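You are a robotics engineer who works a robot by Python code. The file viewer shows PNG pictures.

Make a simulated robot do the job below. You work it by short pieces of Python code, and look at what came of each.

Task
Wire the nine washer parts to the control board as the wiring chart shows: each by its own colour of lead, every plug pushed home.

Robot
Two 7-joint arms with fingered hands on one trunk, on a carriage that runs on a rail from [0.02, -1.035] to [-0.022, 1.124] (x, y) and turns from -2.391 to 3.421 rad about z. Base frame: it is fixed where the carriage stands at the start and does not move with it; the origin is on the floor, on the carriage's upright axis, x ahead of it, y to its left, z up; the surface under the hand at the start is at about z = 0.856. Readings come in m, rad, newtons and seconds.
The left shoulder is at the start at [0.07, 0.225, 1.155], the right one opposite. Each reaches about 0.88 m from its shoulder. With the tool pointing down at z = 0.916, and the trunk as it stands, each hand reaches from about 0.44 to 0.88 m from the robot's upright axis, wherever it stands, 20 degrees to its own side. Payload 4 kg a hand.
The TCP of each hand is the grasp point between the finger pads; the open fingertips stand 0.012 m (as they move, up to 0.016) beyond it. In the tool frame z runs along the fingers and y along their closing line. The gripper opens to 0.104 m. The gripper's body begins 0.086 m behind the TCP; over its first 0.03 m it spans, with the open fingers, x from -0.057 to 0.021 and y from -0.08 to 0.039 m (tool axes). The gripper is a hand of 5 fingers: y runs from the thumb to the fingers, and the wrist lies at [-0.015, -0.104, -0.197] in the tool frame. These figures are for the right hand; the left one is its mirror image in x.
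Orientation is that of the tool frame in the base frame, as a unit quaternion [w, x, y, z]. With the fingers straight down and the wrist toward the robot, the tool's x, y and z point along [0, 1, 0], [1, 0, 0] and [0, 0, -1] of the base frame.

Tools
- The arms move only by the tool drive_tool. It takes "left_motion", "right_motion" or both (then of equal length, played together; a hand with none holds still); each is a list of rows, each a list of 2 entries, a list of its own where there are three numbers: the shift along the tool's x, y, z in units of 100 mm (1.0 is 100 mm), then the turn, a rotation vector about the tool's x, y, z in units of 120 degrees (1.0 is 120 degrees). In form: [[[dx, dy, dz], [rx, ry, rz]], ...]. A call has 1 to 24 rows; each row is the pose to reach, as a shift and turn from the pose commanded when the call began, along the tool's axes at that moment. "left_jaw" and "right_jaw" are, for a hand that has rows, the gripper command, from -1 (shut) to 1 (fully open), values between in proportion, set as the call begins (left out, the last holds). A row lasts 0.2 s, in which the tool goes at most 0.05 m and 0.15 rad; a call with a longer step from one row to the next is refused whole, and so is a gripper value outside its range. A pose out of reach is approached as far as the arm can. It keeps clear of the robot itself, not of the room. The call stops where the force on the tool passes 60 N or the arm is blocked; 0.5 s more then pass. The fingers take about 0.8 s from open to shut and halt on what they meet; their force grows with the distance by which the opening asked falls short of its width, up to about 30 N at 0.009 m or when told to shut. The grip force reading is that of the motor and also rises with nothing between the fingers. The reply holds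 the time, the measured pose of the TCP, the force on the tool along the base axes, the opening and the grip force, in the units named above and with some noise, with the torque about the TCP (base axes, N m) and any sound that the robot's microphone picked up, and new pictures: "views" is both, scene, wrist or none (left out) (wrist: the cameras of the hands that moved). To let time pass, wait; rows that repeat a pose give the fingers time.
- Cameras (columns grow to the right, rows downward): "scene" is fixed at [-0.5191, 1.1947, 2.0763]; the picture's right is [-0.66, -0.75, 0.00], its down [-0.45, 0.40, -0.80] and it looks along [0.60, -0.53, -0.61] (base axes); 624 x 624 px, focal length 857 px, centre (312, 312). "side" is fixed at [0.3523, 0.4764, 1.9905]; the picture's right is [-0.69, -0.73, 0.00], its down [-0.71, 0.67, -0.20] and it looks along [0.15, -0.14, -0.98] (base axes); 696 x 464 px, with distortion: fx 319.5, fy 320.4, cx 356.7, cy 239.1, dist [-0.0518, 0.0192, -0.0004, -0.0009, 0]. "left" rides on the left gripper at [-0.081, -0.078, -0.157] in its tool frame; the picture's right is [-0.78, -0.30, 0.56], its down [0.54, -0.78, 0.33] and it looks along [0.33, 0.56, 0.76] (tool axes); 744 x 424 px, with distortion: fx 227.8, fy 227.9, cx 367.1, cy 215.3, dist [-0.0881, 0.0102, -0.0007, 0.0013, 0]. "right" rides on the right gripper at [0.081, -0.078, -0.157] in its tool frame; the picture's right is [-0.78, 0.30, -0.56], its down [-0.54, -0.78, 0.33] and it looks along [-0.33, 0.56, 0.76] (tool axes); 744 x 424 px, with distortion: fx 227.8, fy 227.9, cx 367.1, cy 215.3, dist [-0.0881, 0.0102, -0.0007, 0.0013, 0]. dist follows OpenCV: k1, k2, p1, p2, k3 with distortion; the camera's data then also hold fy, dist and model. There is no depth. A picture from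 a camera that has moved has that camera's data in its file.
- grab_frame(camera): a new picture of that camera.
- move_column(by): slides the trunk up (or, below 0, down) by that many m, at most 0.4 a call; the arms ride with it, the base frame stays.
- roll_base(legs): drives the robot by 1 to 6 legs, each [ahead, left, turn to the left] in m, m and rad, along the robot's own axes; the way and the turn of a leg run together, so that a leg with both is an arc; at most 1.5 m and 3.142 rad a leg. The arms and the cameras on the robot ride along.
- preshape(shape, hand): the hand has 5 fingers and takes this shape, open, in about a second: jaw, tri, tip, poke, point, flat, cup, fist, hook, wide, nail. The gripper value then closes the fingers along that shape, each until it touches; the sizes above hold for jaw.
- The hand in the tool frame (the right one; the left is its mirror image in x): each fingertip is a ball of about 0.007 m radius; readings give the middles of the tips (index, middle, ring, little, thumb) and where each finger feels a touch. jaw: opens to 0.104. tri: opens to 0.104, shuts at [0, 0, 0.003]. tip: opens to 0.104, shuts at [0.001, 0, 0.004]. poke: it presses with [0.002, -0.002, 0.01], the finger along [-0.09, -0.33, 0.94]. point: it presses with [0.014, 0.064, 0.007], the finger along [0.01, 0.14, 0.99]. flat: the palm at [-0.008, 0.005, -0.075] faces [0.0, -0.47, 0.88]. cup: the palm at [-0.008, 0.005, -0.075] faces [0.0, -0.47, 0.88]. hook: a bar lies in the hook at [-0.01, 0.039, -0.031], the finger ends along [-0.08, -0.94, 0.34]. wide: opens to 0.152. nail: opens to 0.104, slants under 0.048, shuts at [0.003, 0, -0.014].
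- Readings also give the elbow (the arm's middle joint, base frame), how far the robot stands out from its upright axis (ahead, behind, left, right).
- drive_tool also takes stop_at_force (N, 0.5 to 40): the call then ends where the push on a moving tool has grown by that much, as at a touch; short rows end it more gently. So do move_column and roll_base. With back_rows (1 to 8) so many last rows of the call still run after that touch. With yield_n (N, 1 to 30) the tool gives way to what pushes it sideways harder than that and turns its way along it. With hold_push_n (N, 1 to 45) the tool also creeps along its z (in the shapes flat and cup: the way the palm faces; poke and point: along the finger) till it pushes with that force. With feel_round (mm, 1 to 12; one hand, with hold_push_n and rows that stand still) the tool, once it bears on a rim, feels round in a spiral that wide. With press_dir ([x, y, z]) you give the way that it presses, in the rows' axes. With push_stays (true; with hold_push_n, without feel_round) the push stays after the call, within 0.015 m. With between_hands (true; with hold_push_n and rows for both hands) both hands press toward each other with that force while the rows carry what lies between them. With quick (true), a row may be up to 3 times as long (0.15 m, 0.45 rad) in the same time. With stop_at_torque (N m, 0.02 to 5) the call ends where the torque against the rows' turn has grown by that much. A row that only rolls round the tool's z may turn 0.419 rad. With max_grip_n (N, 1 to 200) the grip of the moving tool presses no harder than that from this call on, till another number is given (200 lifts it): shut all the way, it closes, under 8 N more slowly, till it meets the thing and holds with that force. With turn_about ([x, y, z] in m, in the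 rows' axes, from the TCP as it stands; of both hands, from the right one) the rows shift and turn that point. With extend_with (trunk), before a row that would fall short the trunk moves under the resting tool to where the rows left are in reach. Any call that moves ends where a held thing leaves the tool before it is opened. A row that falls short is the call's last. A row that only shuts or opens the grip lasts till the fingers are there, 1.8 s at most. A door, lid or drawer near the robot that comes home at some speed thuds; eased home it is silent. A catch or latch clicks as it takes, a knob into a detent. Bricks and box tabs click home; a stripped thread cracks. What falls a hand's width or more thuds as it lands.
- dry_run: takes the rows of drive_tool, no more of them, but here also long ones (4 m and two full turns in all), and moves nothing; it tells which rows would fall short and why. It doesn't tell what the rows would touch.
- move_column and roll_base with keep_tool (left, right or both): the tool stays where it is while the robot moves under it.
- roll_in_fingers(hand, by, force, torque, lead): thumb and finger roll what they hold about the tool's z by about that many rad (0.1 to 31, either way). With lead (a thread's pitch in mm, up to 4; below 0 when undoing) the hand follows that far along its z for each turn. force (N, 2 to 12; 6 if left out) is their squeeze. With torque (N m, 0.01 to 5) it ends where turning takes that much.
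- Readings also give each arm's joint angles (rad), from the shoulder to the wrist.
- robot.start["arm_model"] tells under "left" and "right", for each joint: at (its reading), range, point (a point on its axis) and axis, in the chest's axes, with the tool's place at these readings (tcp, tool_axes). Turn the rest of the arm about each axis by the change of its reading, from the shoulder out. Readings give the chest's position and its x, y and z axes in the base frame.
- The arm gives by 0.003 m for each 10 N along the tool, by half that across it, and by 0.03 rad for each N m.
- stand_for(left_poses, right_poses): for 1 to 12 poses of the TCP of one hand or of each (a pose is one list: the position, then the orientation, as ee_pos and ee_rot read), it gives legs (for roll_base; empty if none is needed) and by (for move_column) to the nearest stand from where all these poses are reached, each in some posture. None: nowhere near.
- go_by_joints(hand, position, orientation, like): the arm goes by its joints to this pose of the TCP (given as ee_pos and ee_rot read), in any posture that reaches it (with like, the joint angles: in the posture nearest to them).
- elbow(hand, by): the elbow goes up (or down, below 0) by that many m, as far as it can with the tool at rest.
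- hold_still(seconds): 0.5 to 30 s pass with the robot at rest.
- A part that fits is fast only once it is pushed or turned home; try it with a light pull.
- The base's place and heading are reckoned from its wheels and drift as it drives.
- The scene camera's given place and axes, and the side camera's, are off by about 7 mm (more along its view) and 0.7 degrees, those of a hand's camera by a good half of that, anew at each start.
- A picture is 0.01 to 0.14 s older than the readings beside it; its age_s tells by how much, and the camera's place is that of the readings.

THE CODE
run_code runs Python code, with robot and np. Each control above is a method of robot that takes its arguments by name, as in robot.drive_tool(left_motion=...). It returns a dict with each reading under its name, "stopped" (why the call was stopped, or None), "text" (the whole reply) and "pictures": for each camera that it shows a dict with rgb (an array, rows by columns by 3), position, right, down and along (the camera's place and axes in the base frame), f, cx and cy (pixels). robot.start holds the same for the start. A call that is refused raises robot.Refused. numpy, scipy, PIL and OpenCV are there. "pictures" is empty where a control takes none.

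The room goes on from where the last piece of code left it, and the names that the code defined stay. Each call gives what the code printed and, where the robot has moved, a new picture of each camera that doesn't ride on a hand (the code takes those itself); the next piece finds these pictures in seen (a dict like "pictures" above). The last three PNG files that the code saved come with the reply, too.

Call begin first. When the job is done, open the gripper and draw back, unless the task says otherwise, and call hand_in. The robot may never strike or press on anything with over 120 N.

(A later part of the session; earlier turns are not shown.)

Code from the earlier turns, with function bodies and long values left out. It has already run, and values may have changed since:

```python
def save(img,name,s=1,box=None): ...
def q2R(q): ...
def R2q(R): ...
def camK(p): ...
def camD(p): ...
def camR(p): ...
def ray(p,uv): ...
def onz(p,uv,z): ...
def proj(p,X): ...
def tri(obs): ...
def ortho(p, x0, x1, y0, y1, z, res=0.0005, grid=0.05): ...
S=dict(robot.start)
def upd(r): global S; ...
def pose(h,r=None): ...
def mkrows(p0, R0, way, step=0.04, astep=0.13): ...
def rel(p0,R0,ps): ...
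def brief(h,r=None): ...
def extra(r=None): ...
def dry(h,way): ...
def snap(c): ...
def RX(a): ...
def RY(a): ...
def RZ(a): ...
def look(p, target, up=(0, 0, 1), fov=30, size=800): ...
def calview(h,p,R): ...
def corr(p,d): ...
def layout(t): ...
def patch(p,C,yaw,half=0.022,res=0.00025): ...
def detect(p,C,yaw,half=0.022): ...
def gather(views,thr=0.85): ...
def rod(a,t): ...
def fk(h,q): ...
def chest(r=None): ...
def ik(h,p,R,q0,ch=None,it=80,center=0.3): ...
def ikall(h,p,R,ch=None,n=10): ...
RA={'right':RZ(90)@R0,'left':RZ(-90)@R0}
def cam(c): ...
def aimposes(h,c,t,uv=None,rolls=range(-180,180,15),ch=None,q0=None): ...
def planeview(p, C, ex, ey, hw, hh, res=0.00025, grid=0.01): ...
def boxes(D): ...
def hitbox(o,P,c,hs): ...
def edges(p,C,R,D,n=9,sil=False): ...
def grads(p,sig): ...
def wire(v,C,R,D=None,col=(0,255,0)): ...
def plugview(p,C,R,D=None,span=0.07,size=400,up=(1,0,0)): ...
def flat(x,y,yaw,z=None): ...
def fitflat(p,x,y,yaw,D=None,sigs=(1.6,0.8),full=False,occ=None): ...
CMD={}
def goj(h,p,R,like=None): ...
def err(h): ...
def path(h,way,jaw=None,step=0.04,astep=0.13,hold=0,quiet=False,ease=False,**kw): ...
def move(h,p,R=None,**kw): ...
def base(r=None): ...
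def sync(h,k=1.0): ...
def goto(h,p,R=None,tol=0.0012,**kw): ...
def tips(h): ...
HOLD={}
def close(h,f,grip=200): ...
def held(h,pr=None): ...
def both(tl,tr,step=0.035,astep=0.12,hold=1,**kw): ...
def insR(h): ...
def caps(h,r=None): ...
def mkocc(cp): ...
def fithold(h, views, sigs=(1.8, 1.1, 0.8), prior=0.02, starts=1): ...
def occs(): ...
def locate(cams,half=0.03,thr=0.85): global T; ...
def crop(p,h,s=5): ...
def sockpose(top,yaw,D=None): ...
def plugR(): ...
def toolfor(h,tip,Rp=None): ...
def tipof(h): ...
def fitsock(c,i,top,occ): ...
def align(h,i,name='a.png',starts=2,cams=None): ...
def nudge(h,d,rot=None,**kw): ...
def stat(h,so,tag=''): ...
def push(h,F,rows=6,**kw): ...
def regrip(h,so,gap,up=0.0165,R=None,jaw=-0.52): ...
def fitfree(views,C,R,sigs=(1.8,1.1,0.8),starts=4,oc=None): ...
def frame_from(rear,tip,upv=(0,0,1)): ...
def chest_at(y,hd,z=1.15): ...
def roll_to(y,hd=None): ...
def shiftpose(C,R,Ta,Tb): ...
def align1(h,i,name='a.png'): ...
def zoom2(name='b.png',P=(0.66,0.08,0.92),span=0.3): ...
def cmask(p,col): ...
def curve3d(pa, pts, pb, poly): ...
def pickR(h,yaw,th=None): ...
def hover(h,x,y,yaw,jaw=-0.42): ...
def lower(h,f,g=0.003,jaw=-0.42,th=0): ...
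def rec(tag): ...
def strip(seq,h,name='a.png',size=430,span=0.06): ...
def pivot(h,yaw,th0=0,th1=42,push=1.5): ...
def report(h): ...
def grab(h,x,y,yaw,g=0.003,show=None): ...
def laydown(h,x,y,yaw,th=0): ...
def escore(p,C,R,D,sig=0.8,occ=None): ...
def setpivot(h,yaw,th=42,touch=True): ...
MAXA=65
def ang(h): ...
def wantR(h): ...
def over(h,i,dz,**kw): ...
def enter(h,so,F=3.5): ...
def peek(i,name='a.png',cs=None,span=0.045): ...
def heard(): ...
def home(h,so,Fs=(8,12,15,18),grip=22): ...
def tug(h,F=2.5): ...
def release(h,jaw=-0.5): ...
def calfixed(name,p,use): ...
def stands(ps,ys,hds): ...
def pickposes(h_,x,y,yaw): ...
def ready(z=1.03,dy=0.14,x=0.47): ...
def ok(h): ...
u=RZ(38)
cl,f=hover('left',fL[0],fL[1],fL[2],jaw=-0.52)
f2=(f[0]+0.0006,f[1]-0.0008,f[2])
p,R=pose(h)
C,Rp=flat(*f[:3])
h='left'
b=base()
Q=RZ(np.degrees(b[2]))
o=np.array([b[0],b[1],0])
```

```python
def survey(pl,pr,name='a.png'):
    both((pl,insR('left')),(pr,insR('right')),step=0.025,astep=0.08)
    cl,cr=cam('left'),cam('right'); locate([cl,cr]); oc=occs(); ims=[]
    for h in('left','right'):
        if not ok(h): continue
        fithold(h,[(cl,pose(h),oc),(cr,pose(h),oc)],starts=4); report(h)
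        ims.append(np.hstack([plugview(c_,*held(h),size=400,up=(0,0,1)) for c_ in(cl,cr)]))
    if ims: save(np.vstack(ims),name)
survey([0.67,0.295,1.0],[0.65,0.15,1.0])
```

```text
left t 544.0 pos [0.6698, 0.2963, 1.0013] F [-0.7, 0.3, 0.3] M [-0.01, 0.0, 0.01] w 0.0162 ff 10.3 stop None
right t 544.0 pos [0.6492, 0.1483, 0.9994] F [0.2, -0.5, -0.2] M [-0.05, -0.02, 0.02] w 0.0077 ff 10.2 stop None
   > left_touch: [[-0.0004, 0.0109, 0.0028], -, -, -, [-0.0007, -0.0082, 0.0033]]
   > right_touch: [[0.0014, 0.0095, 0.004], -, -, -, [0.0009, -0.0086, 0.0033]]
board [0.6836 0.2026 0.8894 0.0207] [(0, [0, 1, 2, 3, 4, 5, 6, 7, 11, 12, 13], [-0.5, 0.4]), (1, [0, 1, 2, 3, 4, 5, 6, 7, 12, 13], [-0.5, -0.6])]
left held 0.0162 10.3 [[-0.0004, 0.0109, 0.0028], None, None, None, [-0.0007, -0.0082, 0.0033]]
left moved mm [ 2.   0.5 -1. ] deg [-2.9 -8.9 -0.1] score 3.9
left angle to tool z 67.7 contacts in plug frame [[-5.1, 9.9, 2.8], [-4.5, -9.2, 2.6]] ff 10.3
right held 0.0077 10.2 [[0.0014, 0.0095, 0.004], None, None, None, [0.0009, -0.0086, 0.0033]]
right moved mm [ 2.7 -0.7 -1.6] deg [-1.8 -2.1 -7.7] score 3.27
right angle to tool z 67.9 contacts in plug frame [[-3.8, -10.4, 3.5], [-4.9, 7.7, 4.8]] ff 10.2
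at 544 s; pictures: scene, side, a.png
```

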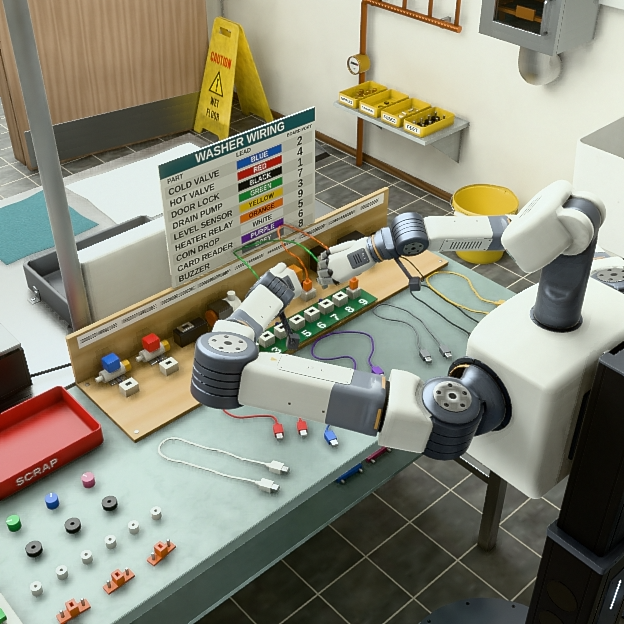

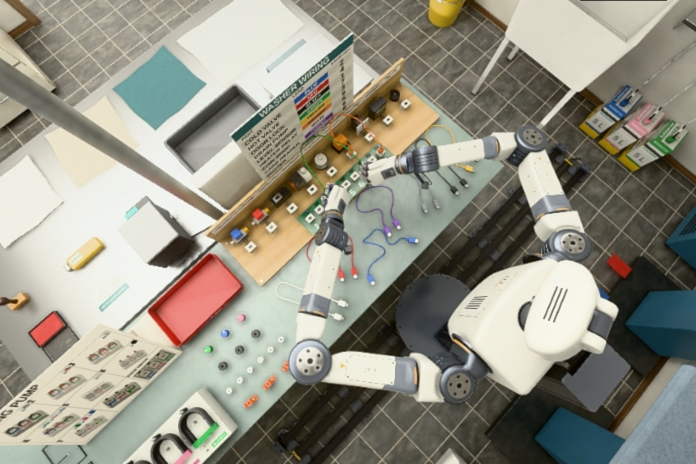

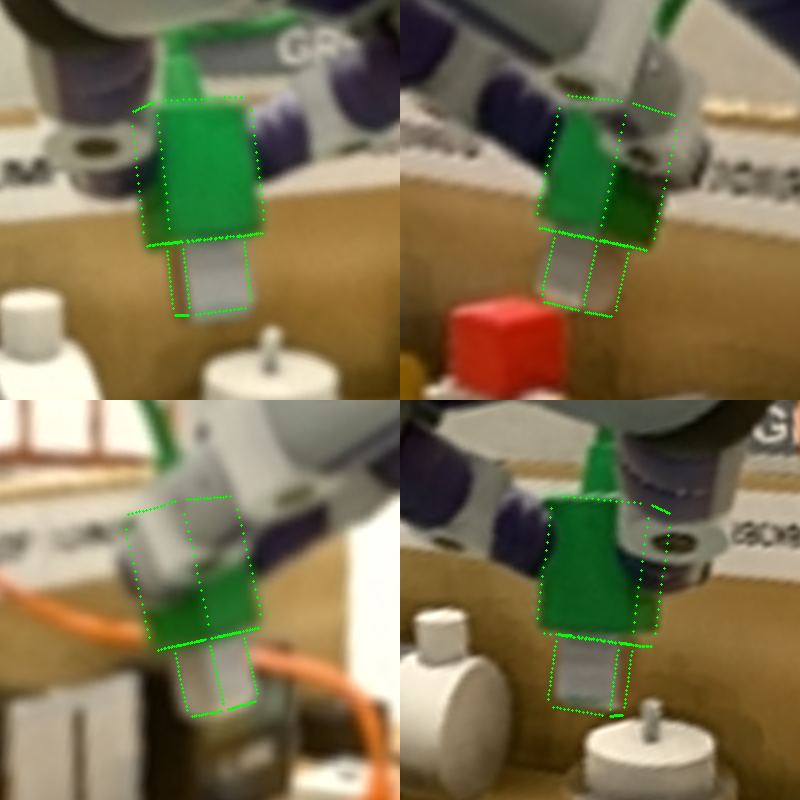

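```python
print(MAXA)
move('right',[0.68,0.16,0.975],quiet=True,step=0.02)
over('left',12,0.03,step=0.02); over('left',12,0.007,step=0.008); ok('left')
so=align('left',12); report('left'); print(pose('left')[0])
```

```text
65
left held 0.0162 9.5 [[-0.0012, 0.0097, 0.0031], None, None, None, [-0.0003, -0.0071, 0.0029]]
socket seen off by [0.1 0. ]; socket seen off by [-1.9  1.1]; left moved mm [ 0.6 -0.3  3.1] deg [-2.2 -0.6  0.1] score 3.03
socket-layout [-1.9  0.8  0.8] [0.7 0.4] tip-socket [-2.3 -1.   5.8] rot [-0.1  3.4  2.3]
left angle to tool z 68.3 contacts in plug frame [[-4.8, 9.0, 0.0], [-5.6, -7.8, -0.5]] ff 9.5
[0.7523 0.3048 0.9221]
at 550 s; pictures: scene, side, a.png
```

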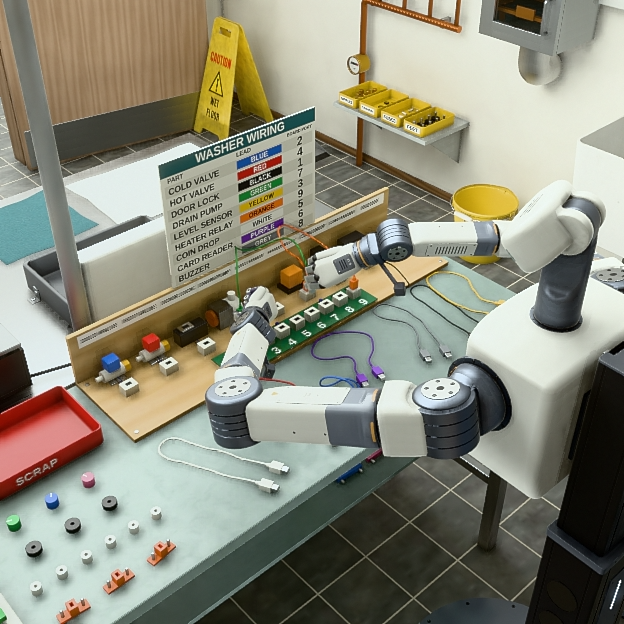

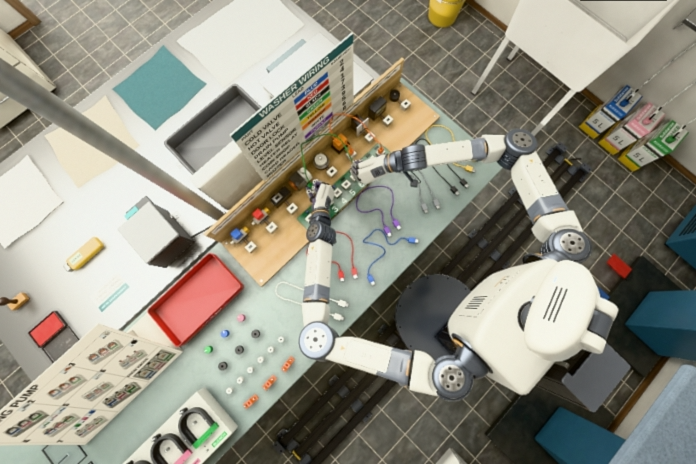

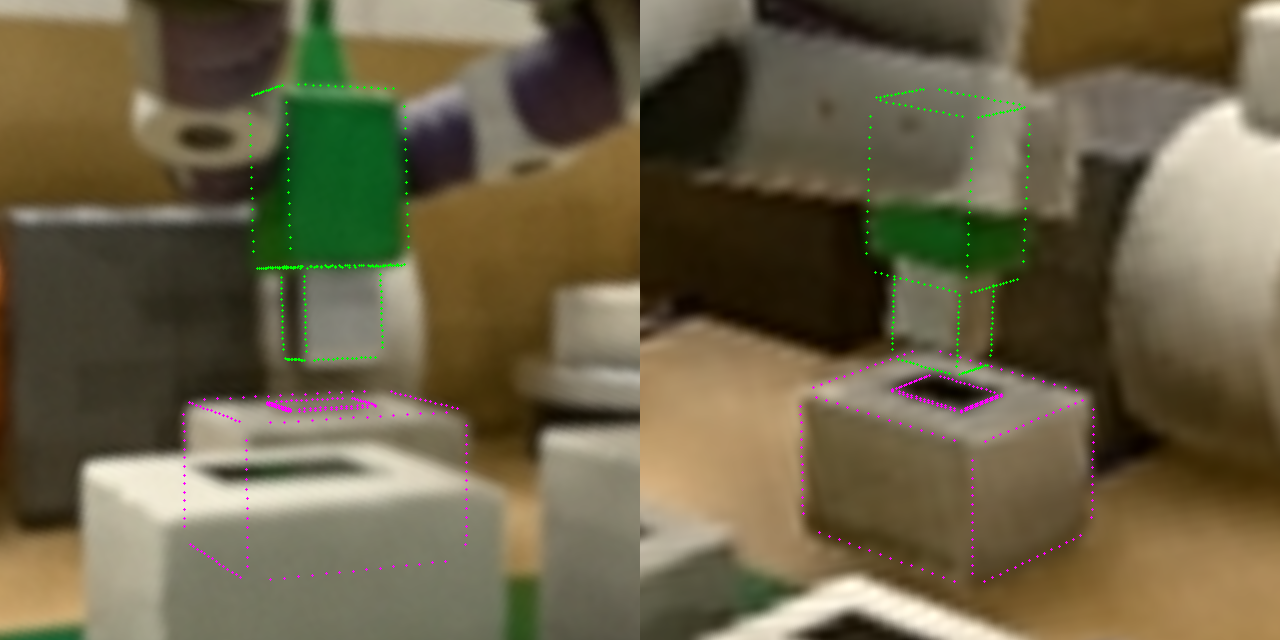

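```python
h='left'
d=enter(h,so+[-0.0005,0,0]); print(d)
if d>0.003:
    r=home(h,so); print('home',r)
peek(12)
```

```text
above tip-socket [ 0.7 -1.4  3.7] F [0.7, -0.2, -0.4] w 0.0162 ff 10.7 [[-0.001, 0.0107, 0.0028], None, None, None, [-0.0005, -0.0085, 0.0029]] [] 
in tip-socket [-1.5 -0.5 -6.4] F [0.0, -1.3, 0.1] w 0.0162 ff 9.6 [[-0.0005, 0.01, 0.0029], None, None, None, [-0.0007, -0.0076, 0.0037]] [] stopped in row 10 (left hand): the force on the tool changed by as much as was asked; the 
0.006396130614931939
8 tip-socket [-2.3 -0.4 -9.1] F [-0.1, -0.34, 4.26] w 0.015 ff 22.0 [[0.0005, 0.0115, 0.003], None, None, None, [0.0002, -0.0066, 0.002]] [] 
12 tip-socket [ -1.8  -2.5 -10.8] F [-1.37, -0.87, 8.71] w 0.0151 ff 22.2 [[-0.0012, 0.0109, 0.0028], None, None, None, [0.0008, -0.0072, 0.0015]] [] 
15 tip-socket [ -1.8  -2.4 -10.5] F [-1.26, -0.43, 13.9] w 0.0151 ff 22.1 [[-0.0017, 0.0117, 0.0028], None, None, None, [0.0002, -0.0067, 0.0024]] [] 
18 tip-socket [ -2.4  -2.6 -11.4] F [-1.42, 0.46, 16.6] w 0.0147 ff 22.3 [[-0.0004, 0.0113, 0.0034], None, None, None, [-0.0008, -0.0064, 0.0014]] [] 
home False
at 560 s; pictures: scene, side, a.png
```

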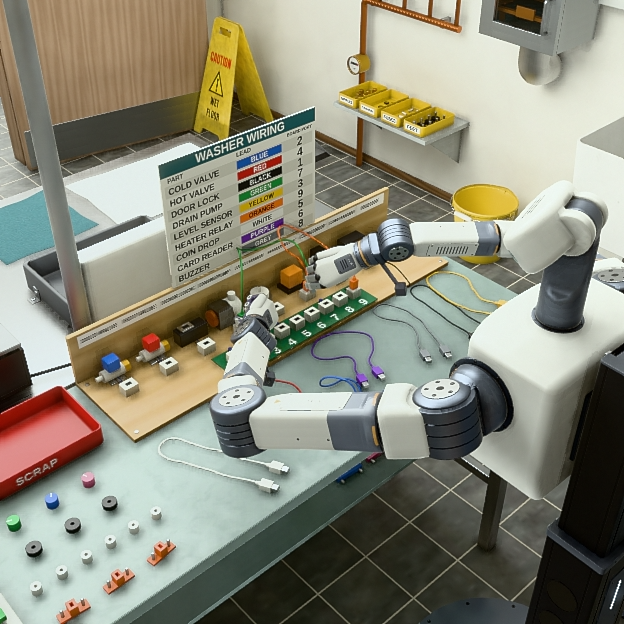

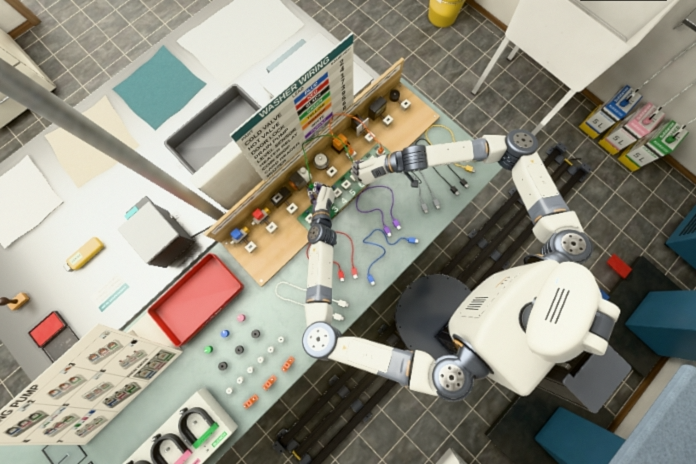

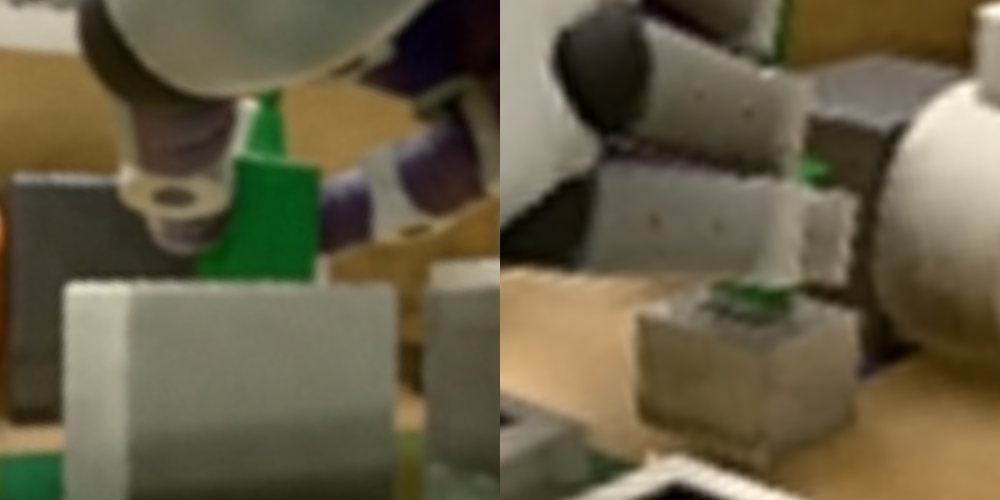

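```python
CMD[h]=pose(h)
nudge(h,[0.001,0.0025,0.003],hold=2); stat(h,so,'eased')
for F in(10,14,18):
    push(h,F,rows=5); stat(h,so,F)
    if any('snap' in l or 'click' in l for l in heard()): break
peek(12)
```

```text
eased tip-socket [ -2.9   1.2 -15.2] F [-1.31, -1.39, 10.32] w 0.0151 ff 22.2 [[-0.0018, 0.0098, 0.0031], None, None, None, [-0.002, -0.0068, 0.0016]] ['heard: snap'] 
10 tip-socket [ -2.9   1.2 -15.2] F [-1.36, -1.36, 10.24] w 0.015 ff 22.3 [[-0.0011, 0.0103, 0.0033], None, None, None, [-0.002, -0.0084, 0.0018]] [] 
14 tip-socket [ -2.9  -0.2 -15.8] F [-2.25, -1.06, 12.15] w 0.0141 ff 22.0 [[-0.0002, 0.01, 0.0028], None, None, None, [-0.0017, -0.0074, 0.0024]] [] 
18 tip-socket [ -3.   -0.9 -17.1] F [-3.25, -0.79, 15.55] w 0.0143 ff 21.6 [[0.0004, 0.0096, 0.0036], None, None, None, [-0.0005, -0.0083, 0.0022]] []
at 564 s; pictures: scene, side, a.png
```

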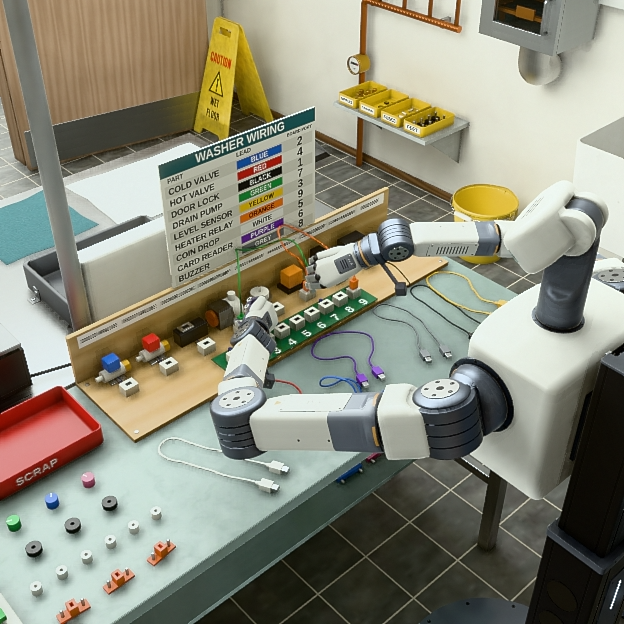

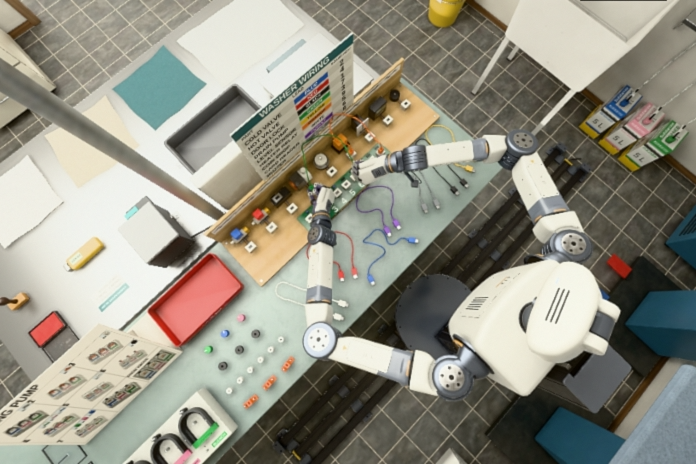

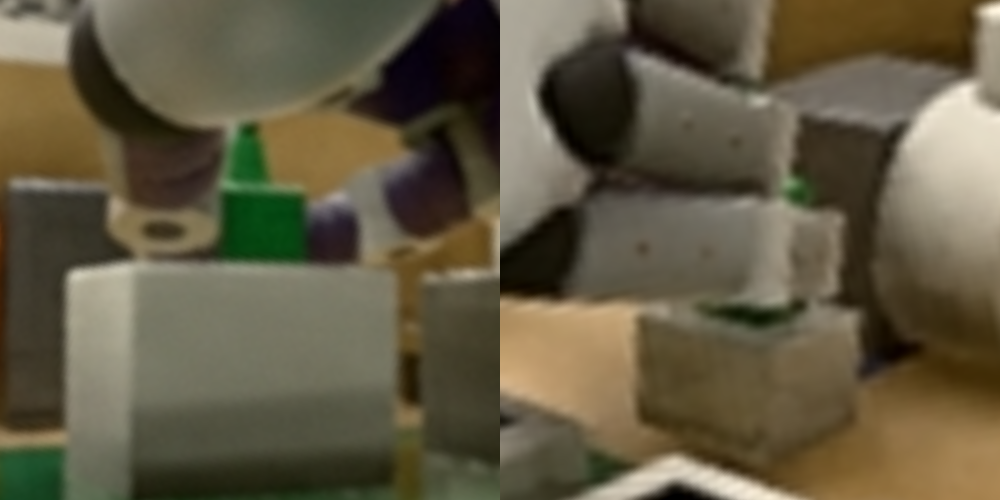

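```python
def snapped(): return any('snap' in l or 'click' in l for l in heard())
def home(h,so,Fs=(9,13,16,18,18),grip=22):
    ref=tipof(h)[:2].copy(); ref=0.5*(ref+so[:2])
    move(h,CMD[h][0],jaw=-1,hold=1,max_grip_n=grip,quiet=True)
    if snapped(): return True
    for F in Fs:
        push(h,F,rows=5); stat(h,so,F)
        if snapped(): return True
        if S['stopped']: return False
        d=ref-tipof(h)[:2]
        if np.linalg.norm(d)>0.0009 and F>10:
            d=np.clip(d,-0.0025,0.0025); nudge(h,[d[0]*0.6,d[1],0.0015],hold=1); stat(h,so,' recentred')
            if snapped(): return True
    return False
print(tug('left')); c_=release('left')
both(([0.62,0.27,0.975],insR('left')),([0.67,0.125,0.96],insR('right')),step=0.02,astep=0.08); ok('right')
peek(12,'b.png')
over('right',6,0.025,step=0.015); over('right',6,0.007,step=0.008); ok('right')
so=align('right',6); report('right')
```

```text
tug: force -5.31 rose mm 1.0 [] steps 7
True
left t 576.5 pos [0.6222, 0.2713, 0.9776] F [0.6, 0.4, -0.8] M [0.01, 0.0, 0.03] w 0.0288 ff 0.1 stop None
right t 576.5 pos [0.6702, 0.1255, 0.9575] F [0.0, -0.2, -0.1] M [0.05, 0.02, 0.0] w 0.0085 ff 9.8 stop None
   > right_touch: [[0.0013, 0.0097, 0.0035], -, -, -, [0.0016, -0.0083, 0.0027]]
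right held 0.0085 9.8 [[0.0013, 0.0097, 0.0035], None, None, None, [0.0016, -0.0083, 0.0027]]
right held 0.0085 10.3 [[0.0009, 0.01, 0.0039], None, None, None, [0.002, -0.0072, 0.003]]
socket seen off by [ 2.6 -1.2]; socket seen off by [-0.8  0.6]; right moved mm [-2.4 -0.6  0.9] deg [ 0.7 -3.2  6. ] score 2.48
socket-layout [-3.4 -0.3  0.4] [0.5 0.9] tip-socket [ 1.7 -2.5  8.5] rot [-6.2  5.9 -0.5]
right angle to tool z 70.9 contacts in plug frame [[-2.8, -10.0, 2.6], [-0.6, 7.0, 4.5]] ff 10.3
at 579 s; pictures: scene, side, b.png, a.png
```

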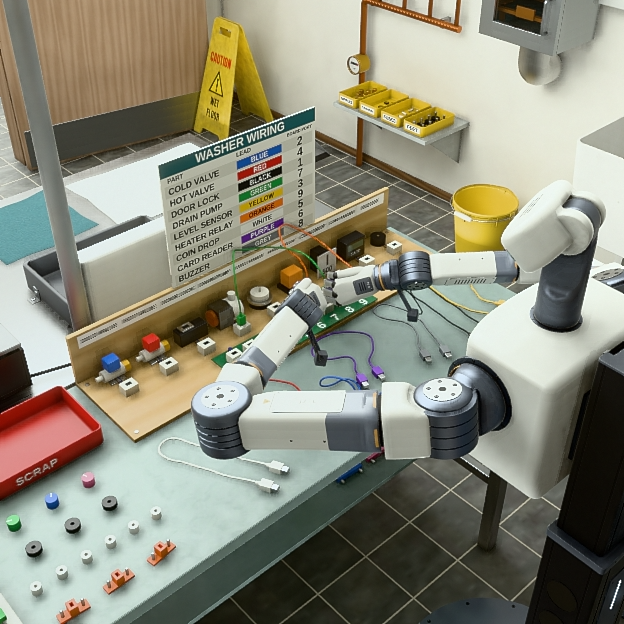

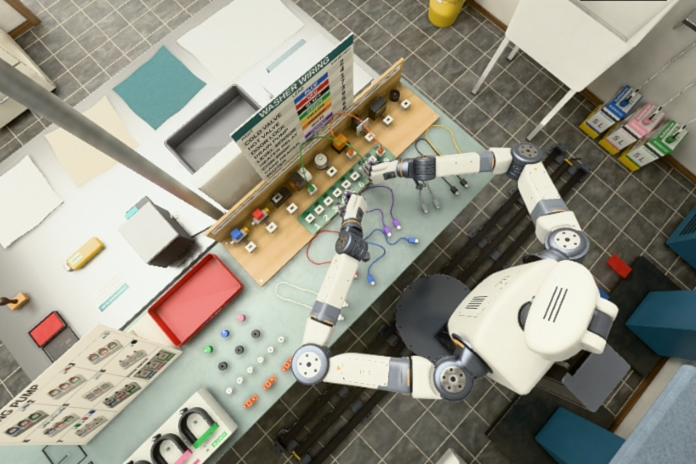

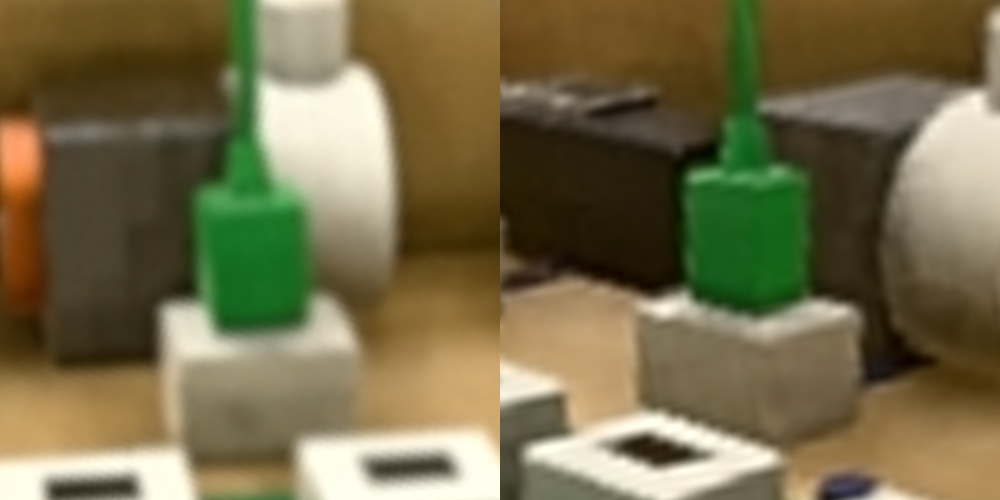

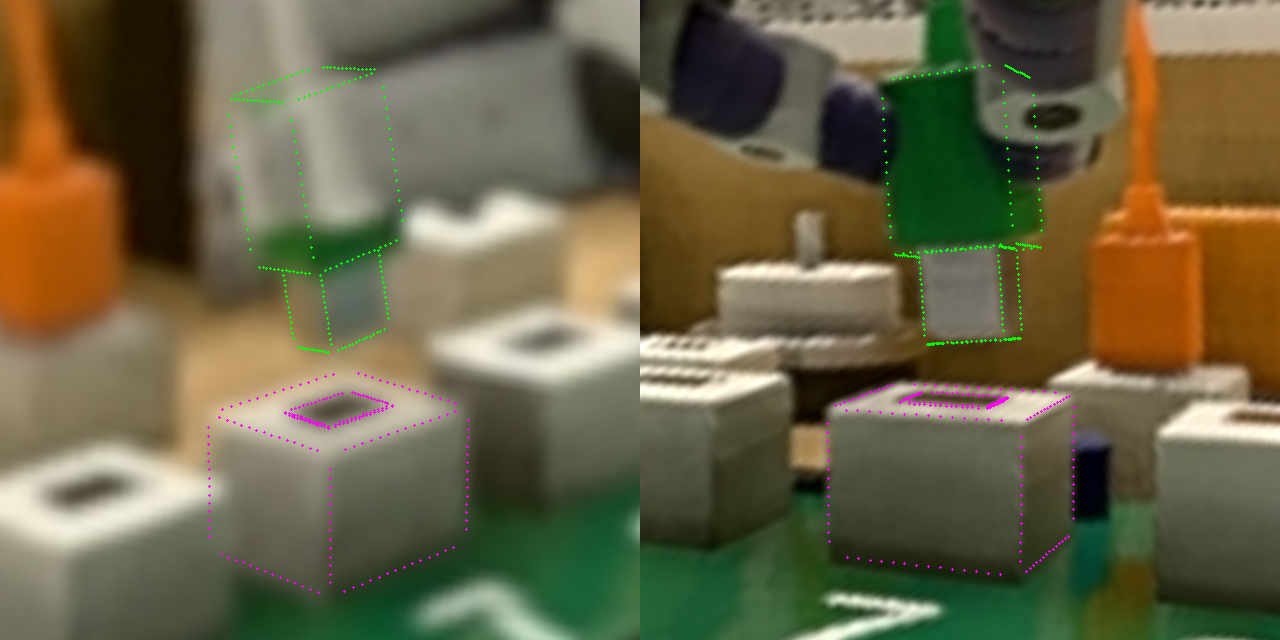

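```python
h='right'
d=so-tipof(h)
nudge(h,[d[0],d[1],0],rot=[5,-1,0],step=0.003,astep=0.05,hold=1); sync(h,0.5)
so=align(h,6); report(h)
```

```text
socket seen off by [ 2.5 -1.1]; socket seen off by [-0.9  1.8]; right moved mm [ 0.7 -0.   2.1] deg [ 2.5  4.2 -1. ] score 2.54
socket-layout [-3.5 -0.1  1. ] [0.9 1.5] tip-socket [1.6 0.4 8.9] rot [-0.1  0.9 -2.7]
right angle to tool z 66.7 contacts in plug frame [[-3.1, -10.7, 1.1], [-2.6, 7.9, 1.1]] ff 9.8
at 580 s; pictures: scene, side, a.png
```

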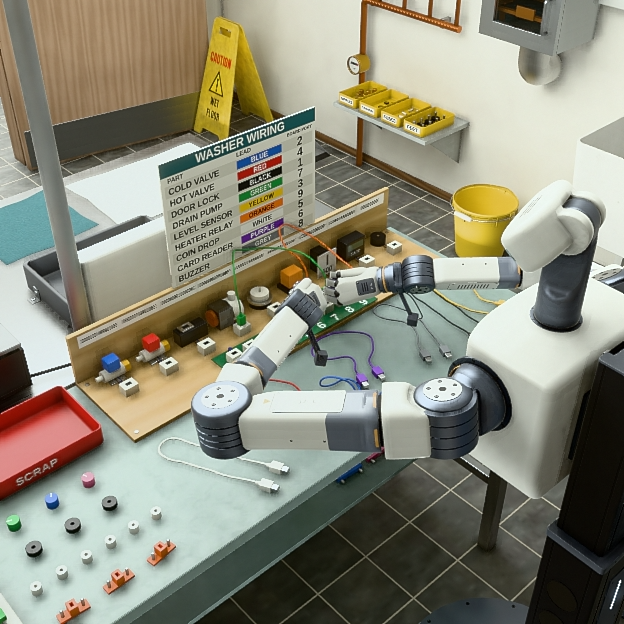

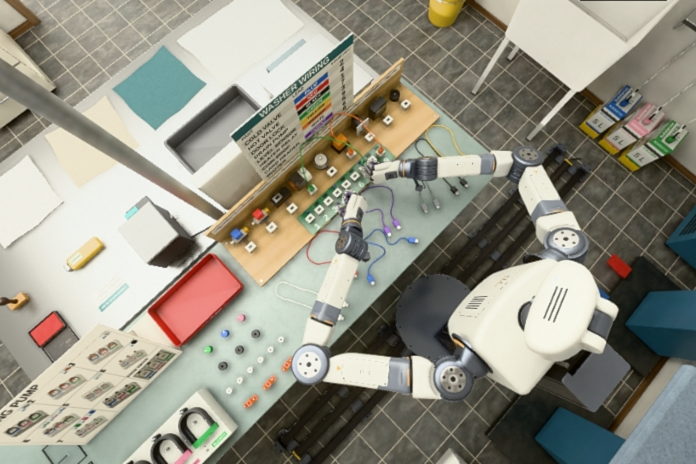

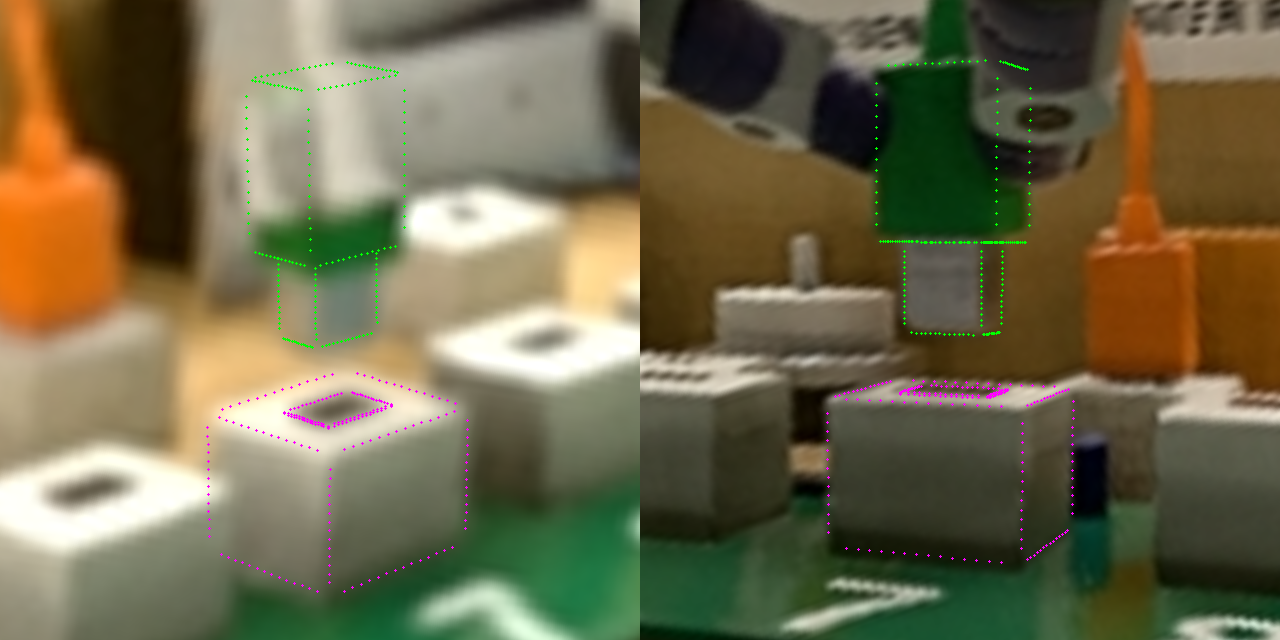

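```python
def finish(h,i,so):
    d=enter(h,so); print('in by',round(d*1000,1))
    r=False
    if d>0.003:
        r=home(h,so); print('home',r)
        if r:
            r=tug(h); print('holds',r)
            if r: release(h)
    peek(i); return r
finish('right',6,so)
```

```text
above tip-socket [-2.4  0.3  0.9] F [0.6, 0.1, 0.0] w 0.0085 ff 10.2 [[0.0011, 0.0101, 0.0038], None, None, None, [0.0013, -0.0085, 0.0033]] [] 
in tip-socket [-0.9 -0.3 -3.5] F [0.4, 1.4, 2.1] w 0.0111 ff 10.0 [[0.001, 0.009, 0.0034], None, None, None, [0.0, -0.009, 0.0029]] [] stopped in row 7 (right hand): the force on the tool changed by as much as was asked; the 
in by 3.5
9 tip-socket [-1.1  1.1 -8.1] F [-0.4, 0.66, 4.68] w 0.0081 ff 22.5 [[0.0011, 0.0099, 0.0035], None, None, None, [-0.0011, -0.008, 0.0032]] [] 
13 tip-socket [-0.6  2.6 -9.9] F [-0.08, 0.91, 8.54] w 0.0081 ff 22.0 [[-0.0002, 0.01, 0.0034], None, None, None, [-0.0019, -0.0079, 0.0022]] [] 
 recentred tip-socket [-0.7 -0.2 -8. ] F [-0.1, 2.7, 9.9] w 0.008 ff 22.1 [[0.0011, 0.0102, 0.0039], None, None, None, [-0.0012, -0.0084, 0.0027]] [] 
16 tip-socket [ -1.   -0.2 -12.1] F [0.48, 2.64, 12.86] w 0.0072 ff 22.2 [[0.0016, 0.0102, 0.0041], None, None, None, [-0.0001, -0.0082, 0.0033]] [] 
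18 tip-socket [  0.7  -0.2 -15.6] F [0.87, 0.9, 15.01] w 0.0071 ff 22.4 [[0.0018, 0.0105, 0.0037], None, None, None, [-0.0005, -0.0078, 0.0035]] ['heard: snap'] 
home True
tug: force -3.23 rose mm 0.4 [] steps 6
holds True
at 599 s; pictures: scene, side, a.png
```

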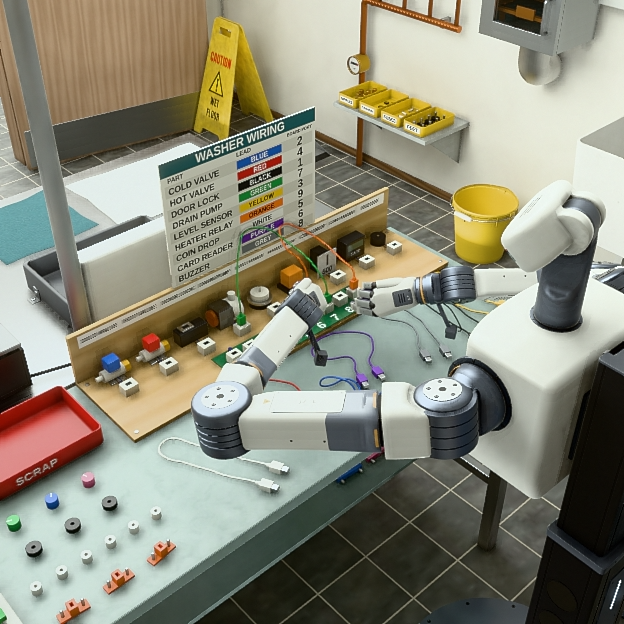

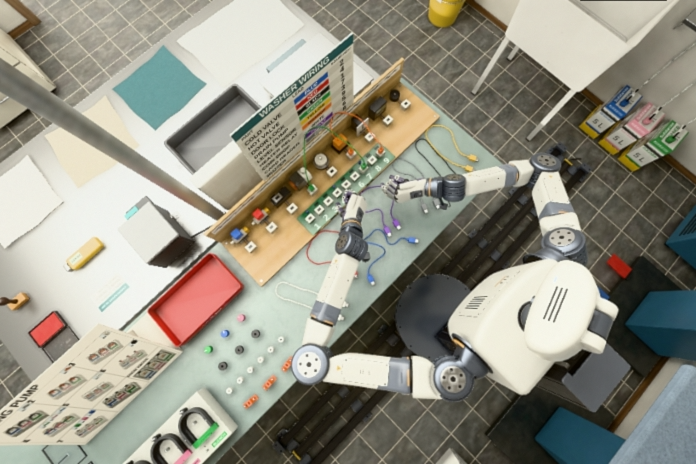

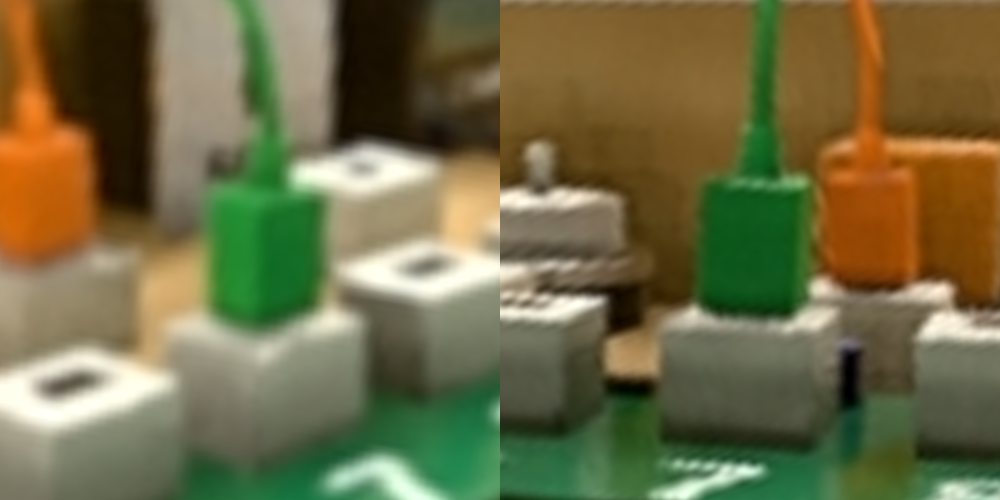

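```python
both(([0.54,0.30,1.02],insR('left')),([0.54,0.08,1.02],insR('right')),step=0.03)
cl,cr=cam('left'),cam('right')
save(np.hstack([look(c_,(0.75,0.19,0.97),(0,0,1),60,750)['rgb'] for c_ in(cl,cr)]),'a.png')
zoom2('b.png',(0.72,0.19,0.95),0.5)
for y_,hd_ in [(0,0)]:
    print(stands(pickposes('left',0.43,-0.19,15)+pickposes('right',0.45,-0.23,25),np.arange(-0.45,-0.05,0.05),[0,10,20]))
```

```text
left t 600.8 pos [0.5398, 0.302, 1.0202] F [1.0, 0.0, 0.5] M [0.0, 0.01, 0.0] w 0.0288 ff 0.0 stop None
right t 600.8 pos [0.5387, 0.081, 1.0194] F [-0.8, 0.8, 0.4] M [0.01, 0.02, -0.01] w 0.0277 ff 0.0 stop None
[(0.39, -0.3, 20), (0.39, -0.35, 20), (0.38, -0.25, 20), (0.36, -0.2, 20), (0.36, -0.4, 20)]
at 601 s; pictures: scene, side, a.png, b.png
```

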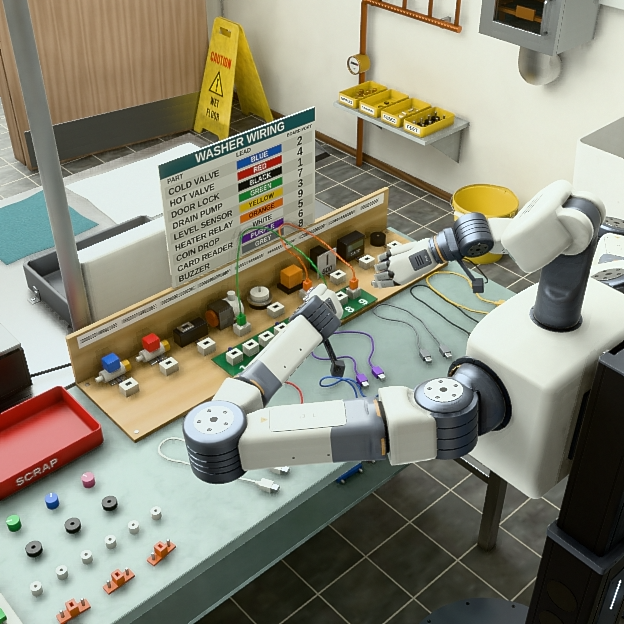

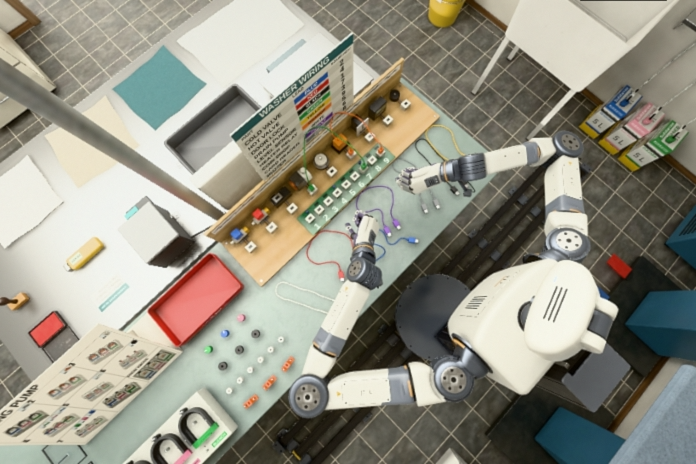

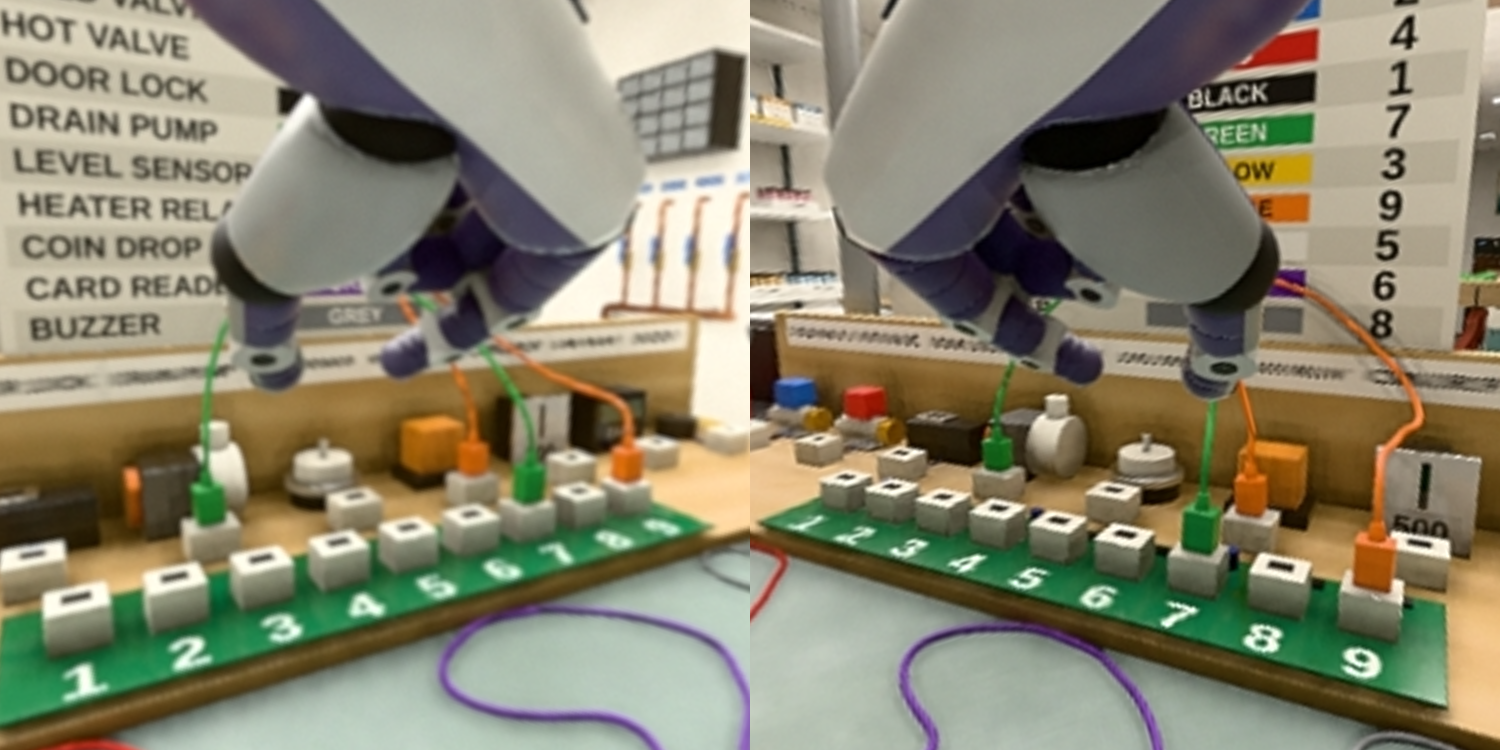

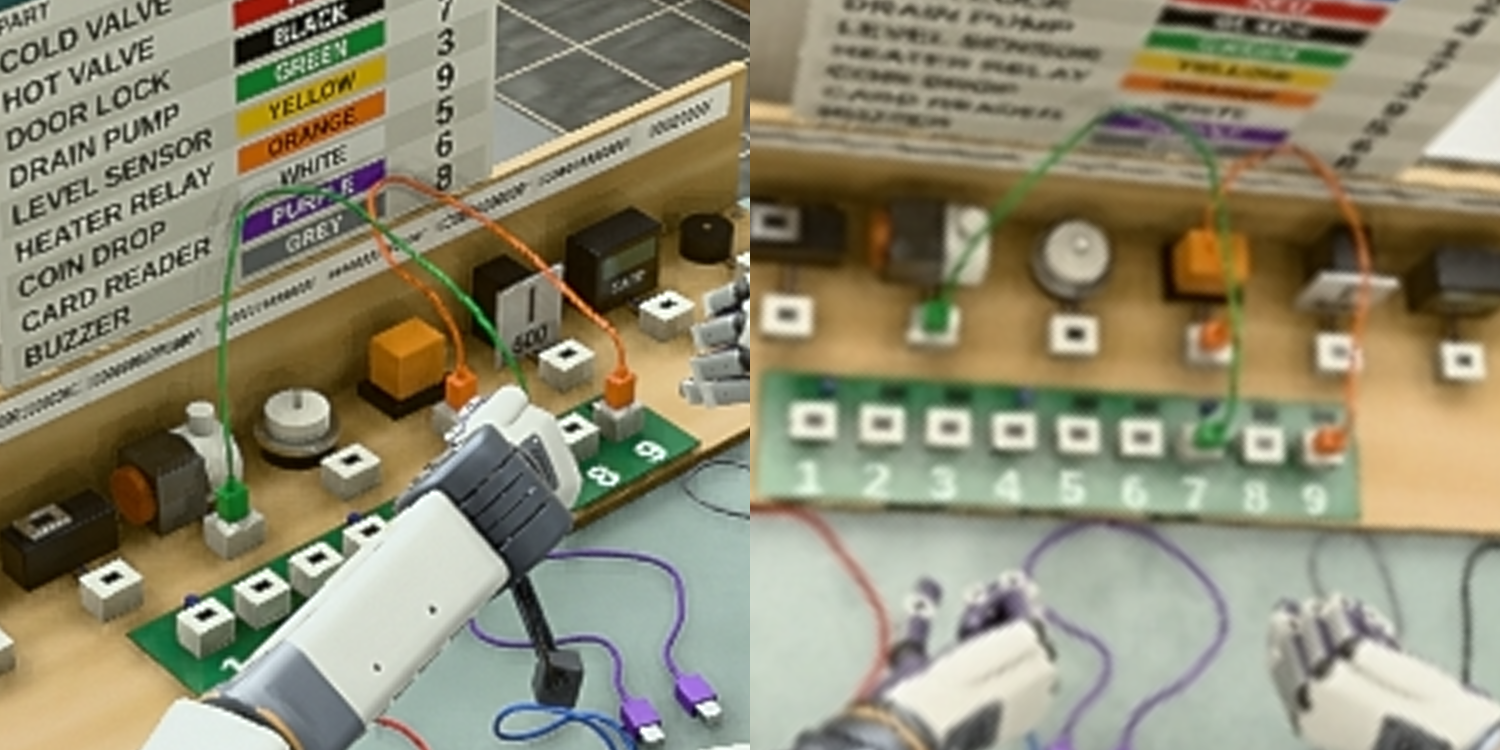

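```python
ready(z=1.05); roll_to(-0.30,15); ready(z=1.0,dy=0.1,x=0.46)
cl,cr=cam('left'),cam('right')
save(np.hstack([ortho(c_,0.33,0.69,-0.36,0.04,0.855,res=0.0006) for c_ in(cl,cr)]),'a.png')
```

```text
left t 603.6 pos [0.4674, 0.3463, 1.049] F [0.4, 0.1, 0.1] M [0.02, 0.0, -0.02] w 0.0314 ff 0.2 stop None
right t 603.6 pos [0.4684, 0.0672, 1.0503] F [0.8, 0.0, 0.1] M [0.0, -0.02, -0.01] w 0.0293 ff 0.2 stop None
base [ 0.0042 -0.3005  0.248 ] None
left t 609.3 pos [0.4242, -0.0911, 1.0002] F [0.3, 0.1, -0.4] M [0.01, 0.01, 0.01] w 0.0314 ff 0.1 stop None
right t 609.3 pos [0.4742, -0.2854, 1.0031] F [0.5, -0.4, 0.5] M [0.0, 0.0, 0.0] w 0.0293 ff 0.1 stop None
at 609 s; pictures: scene, side, a.png
```

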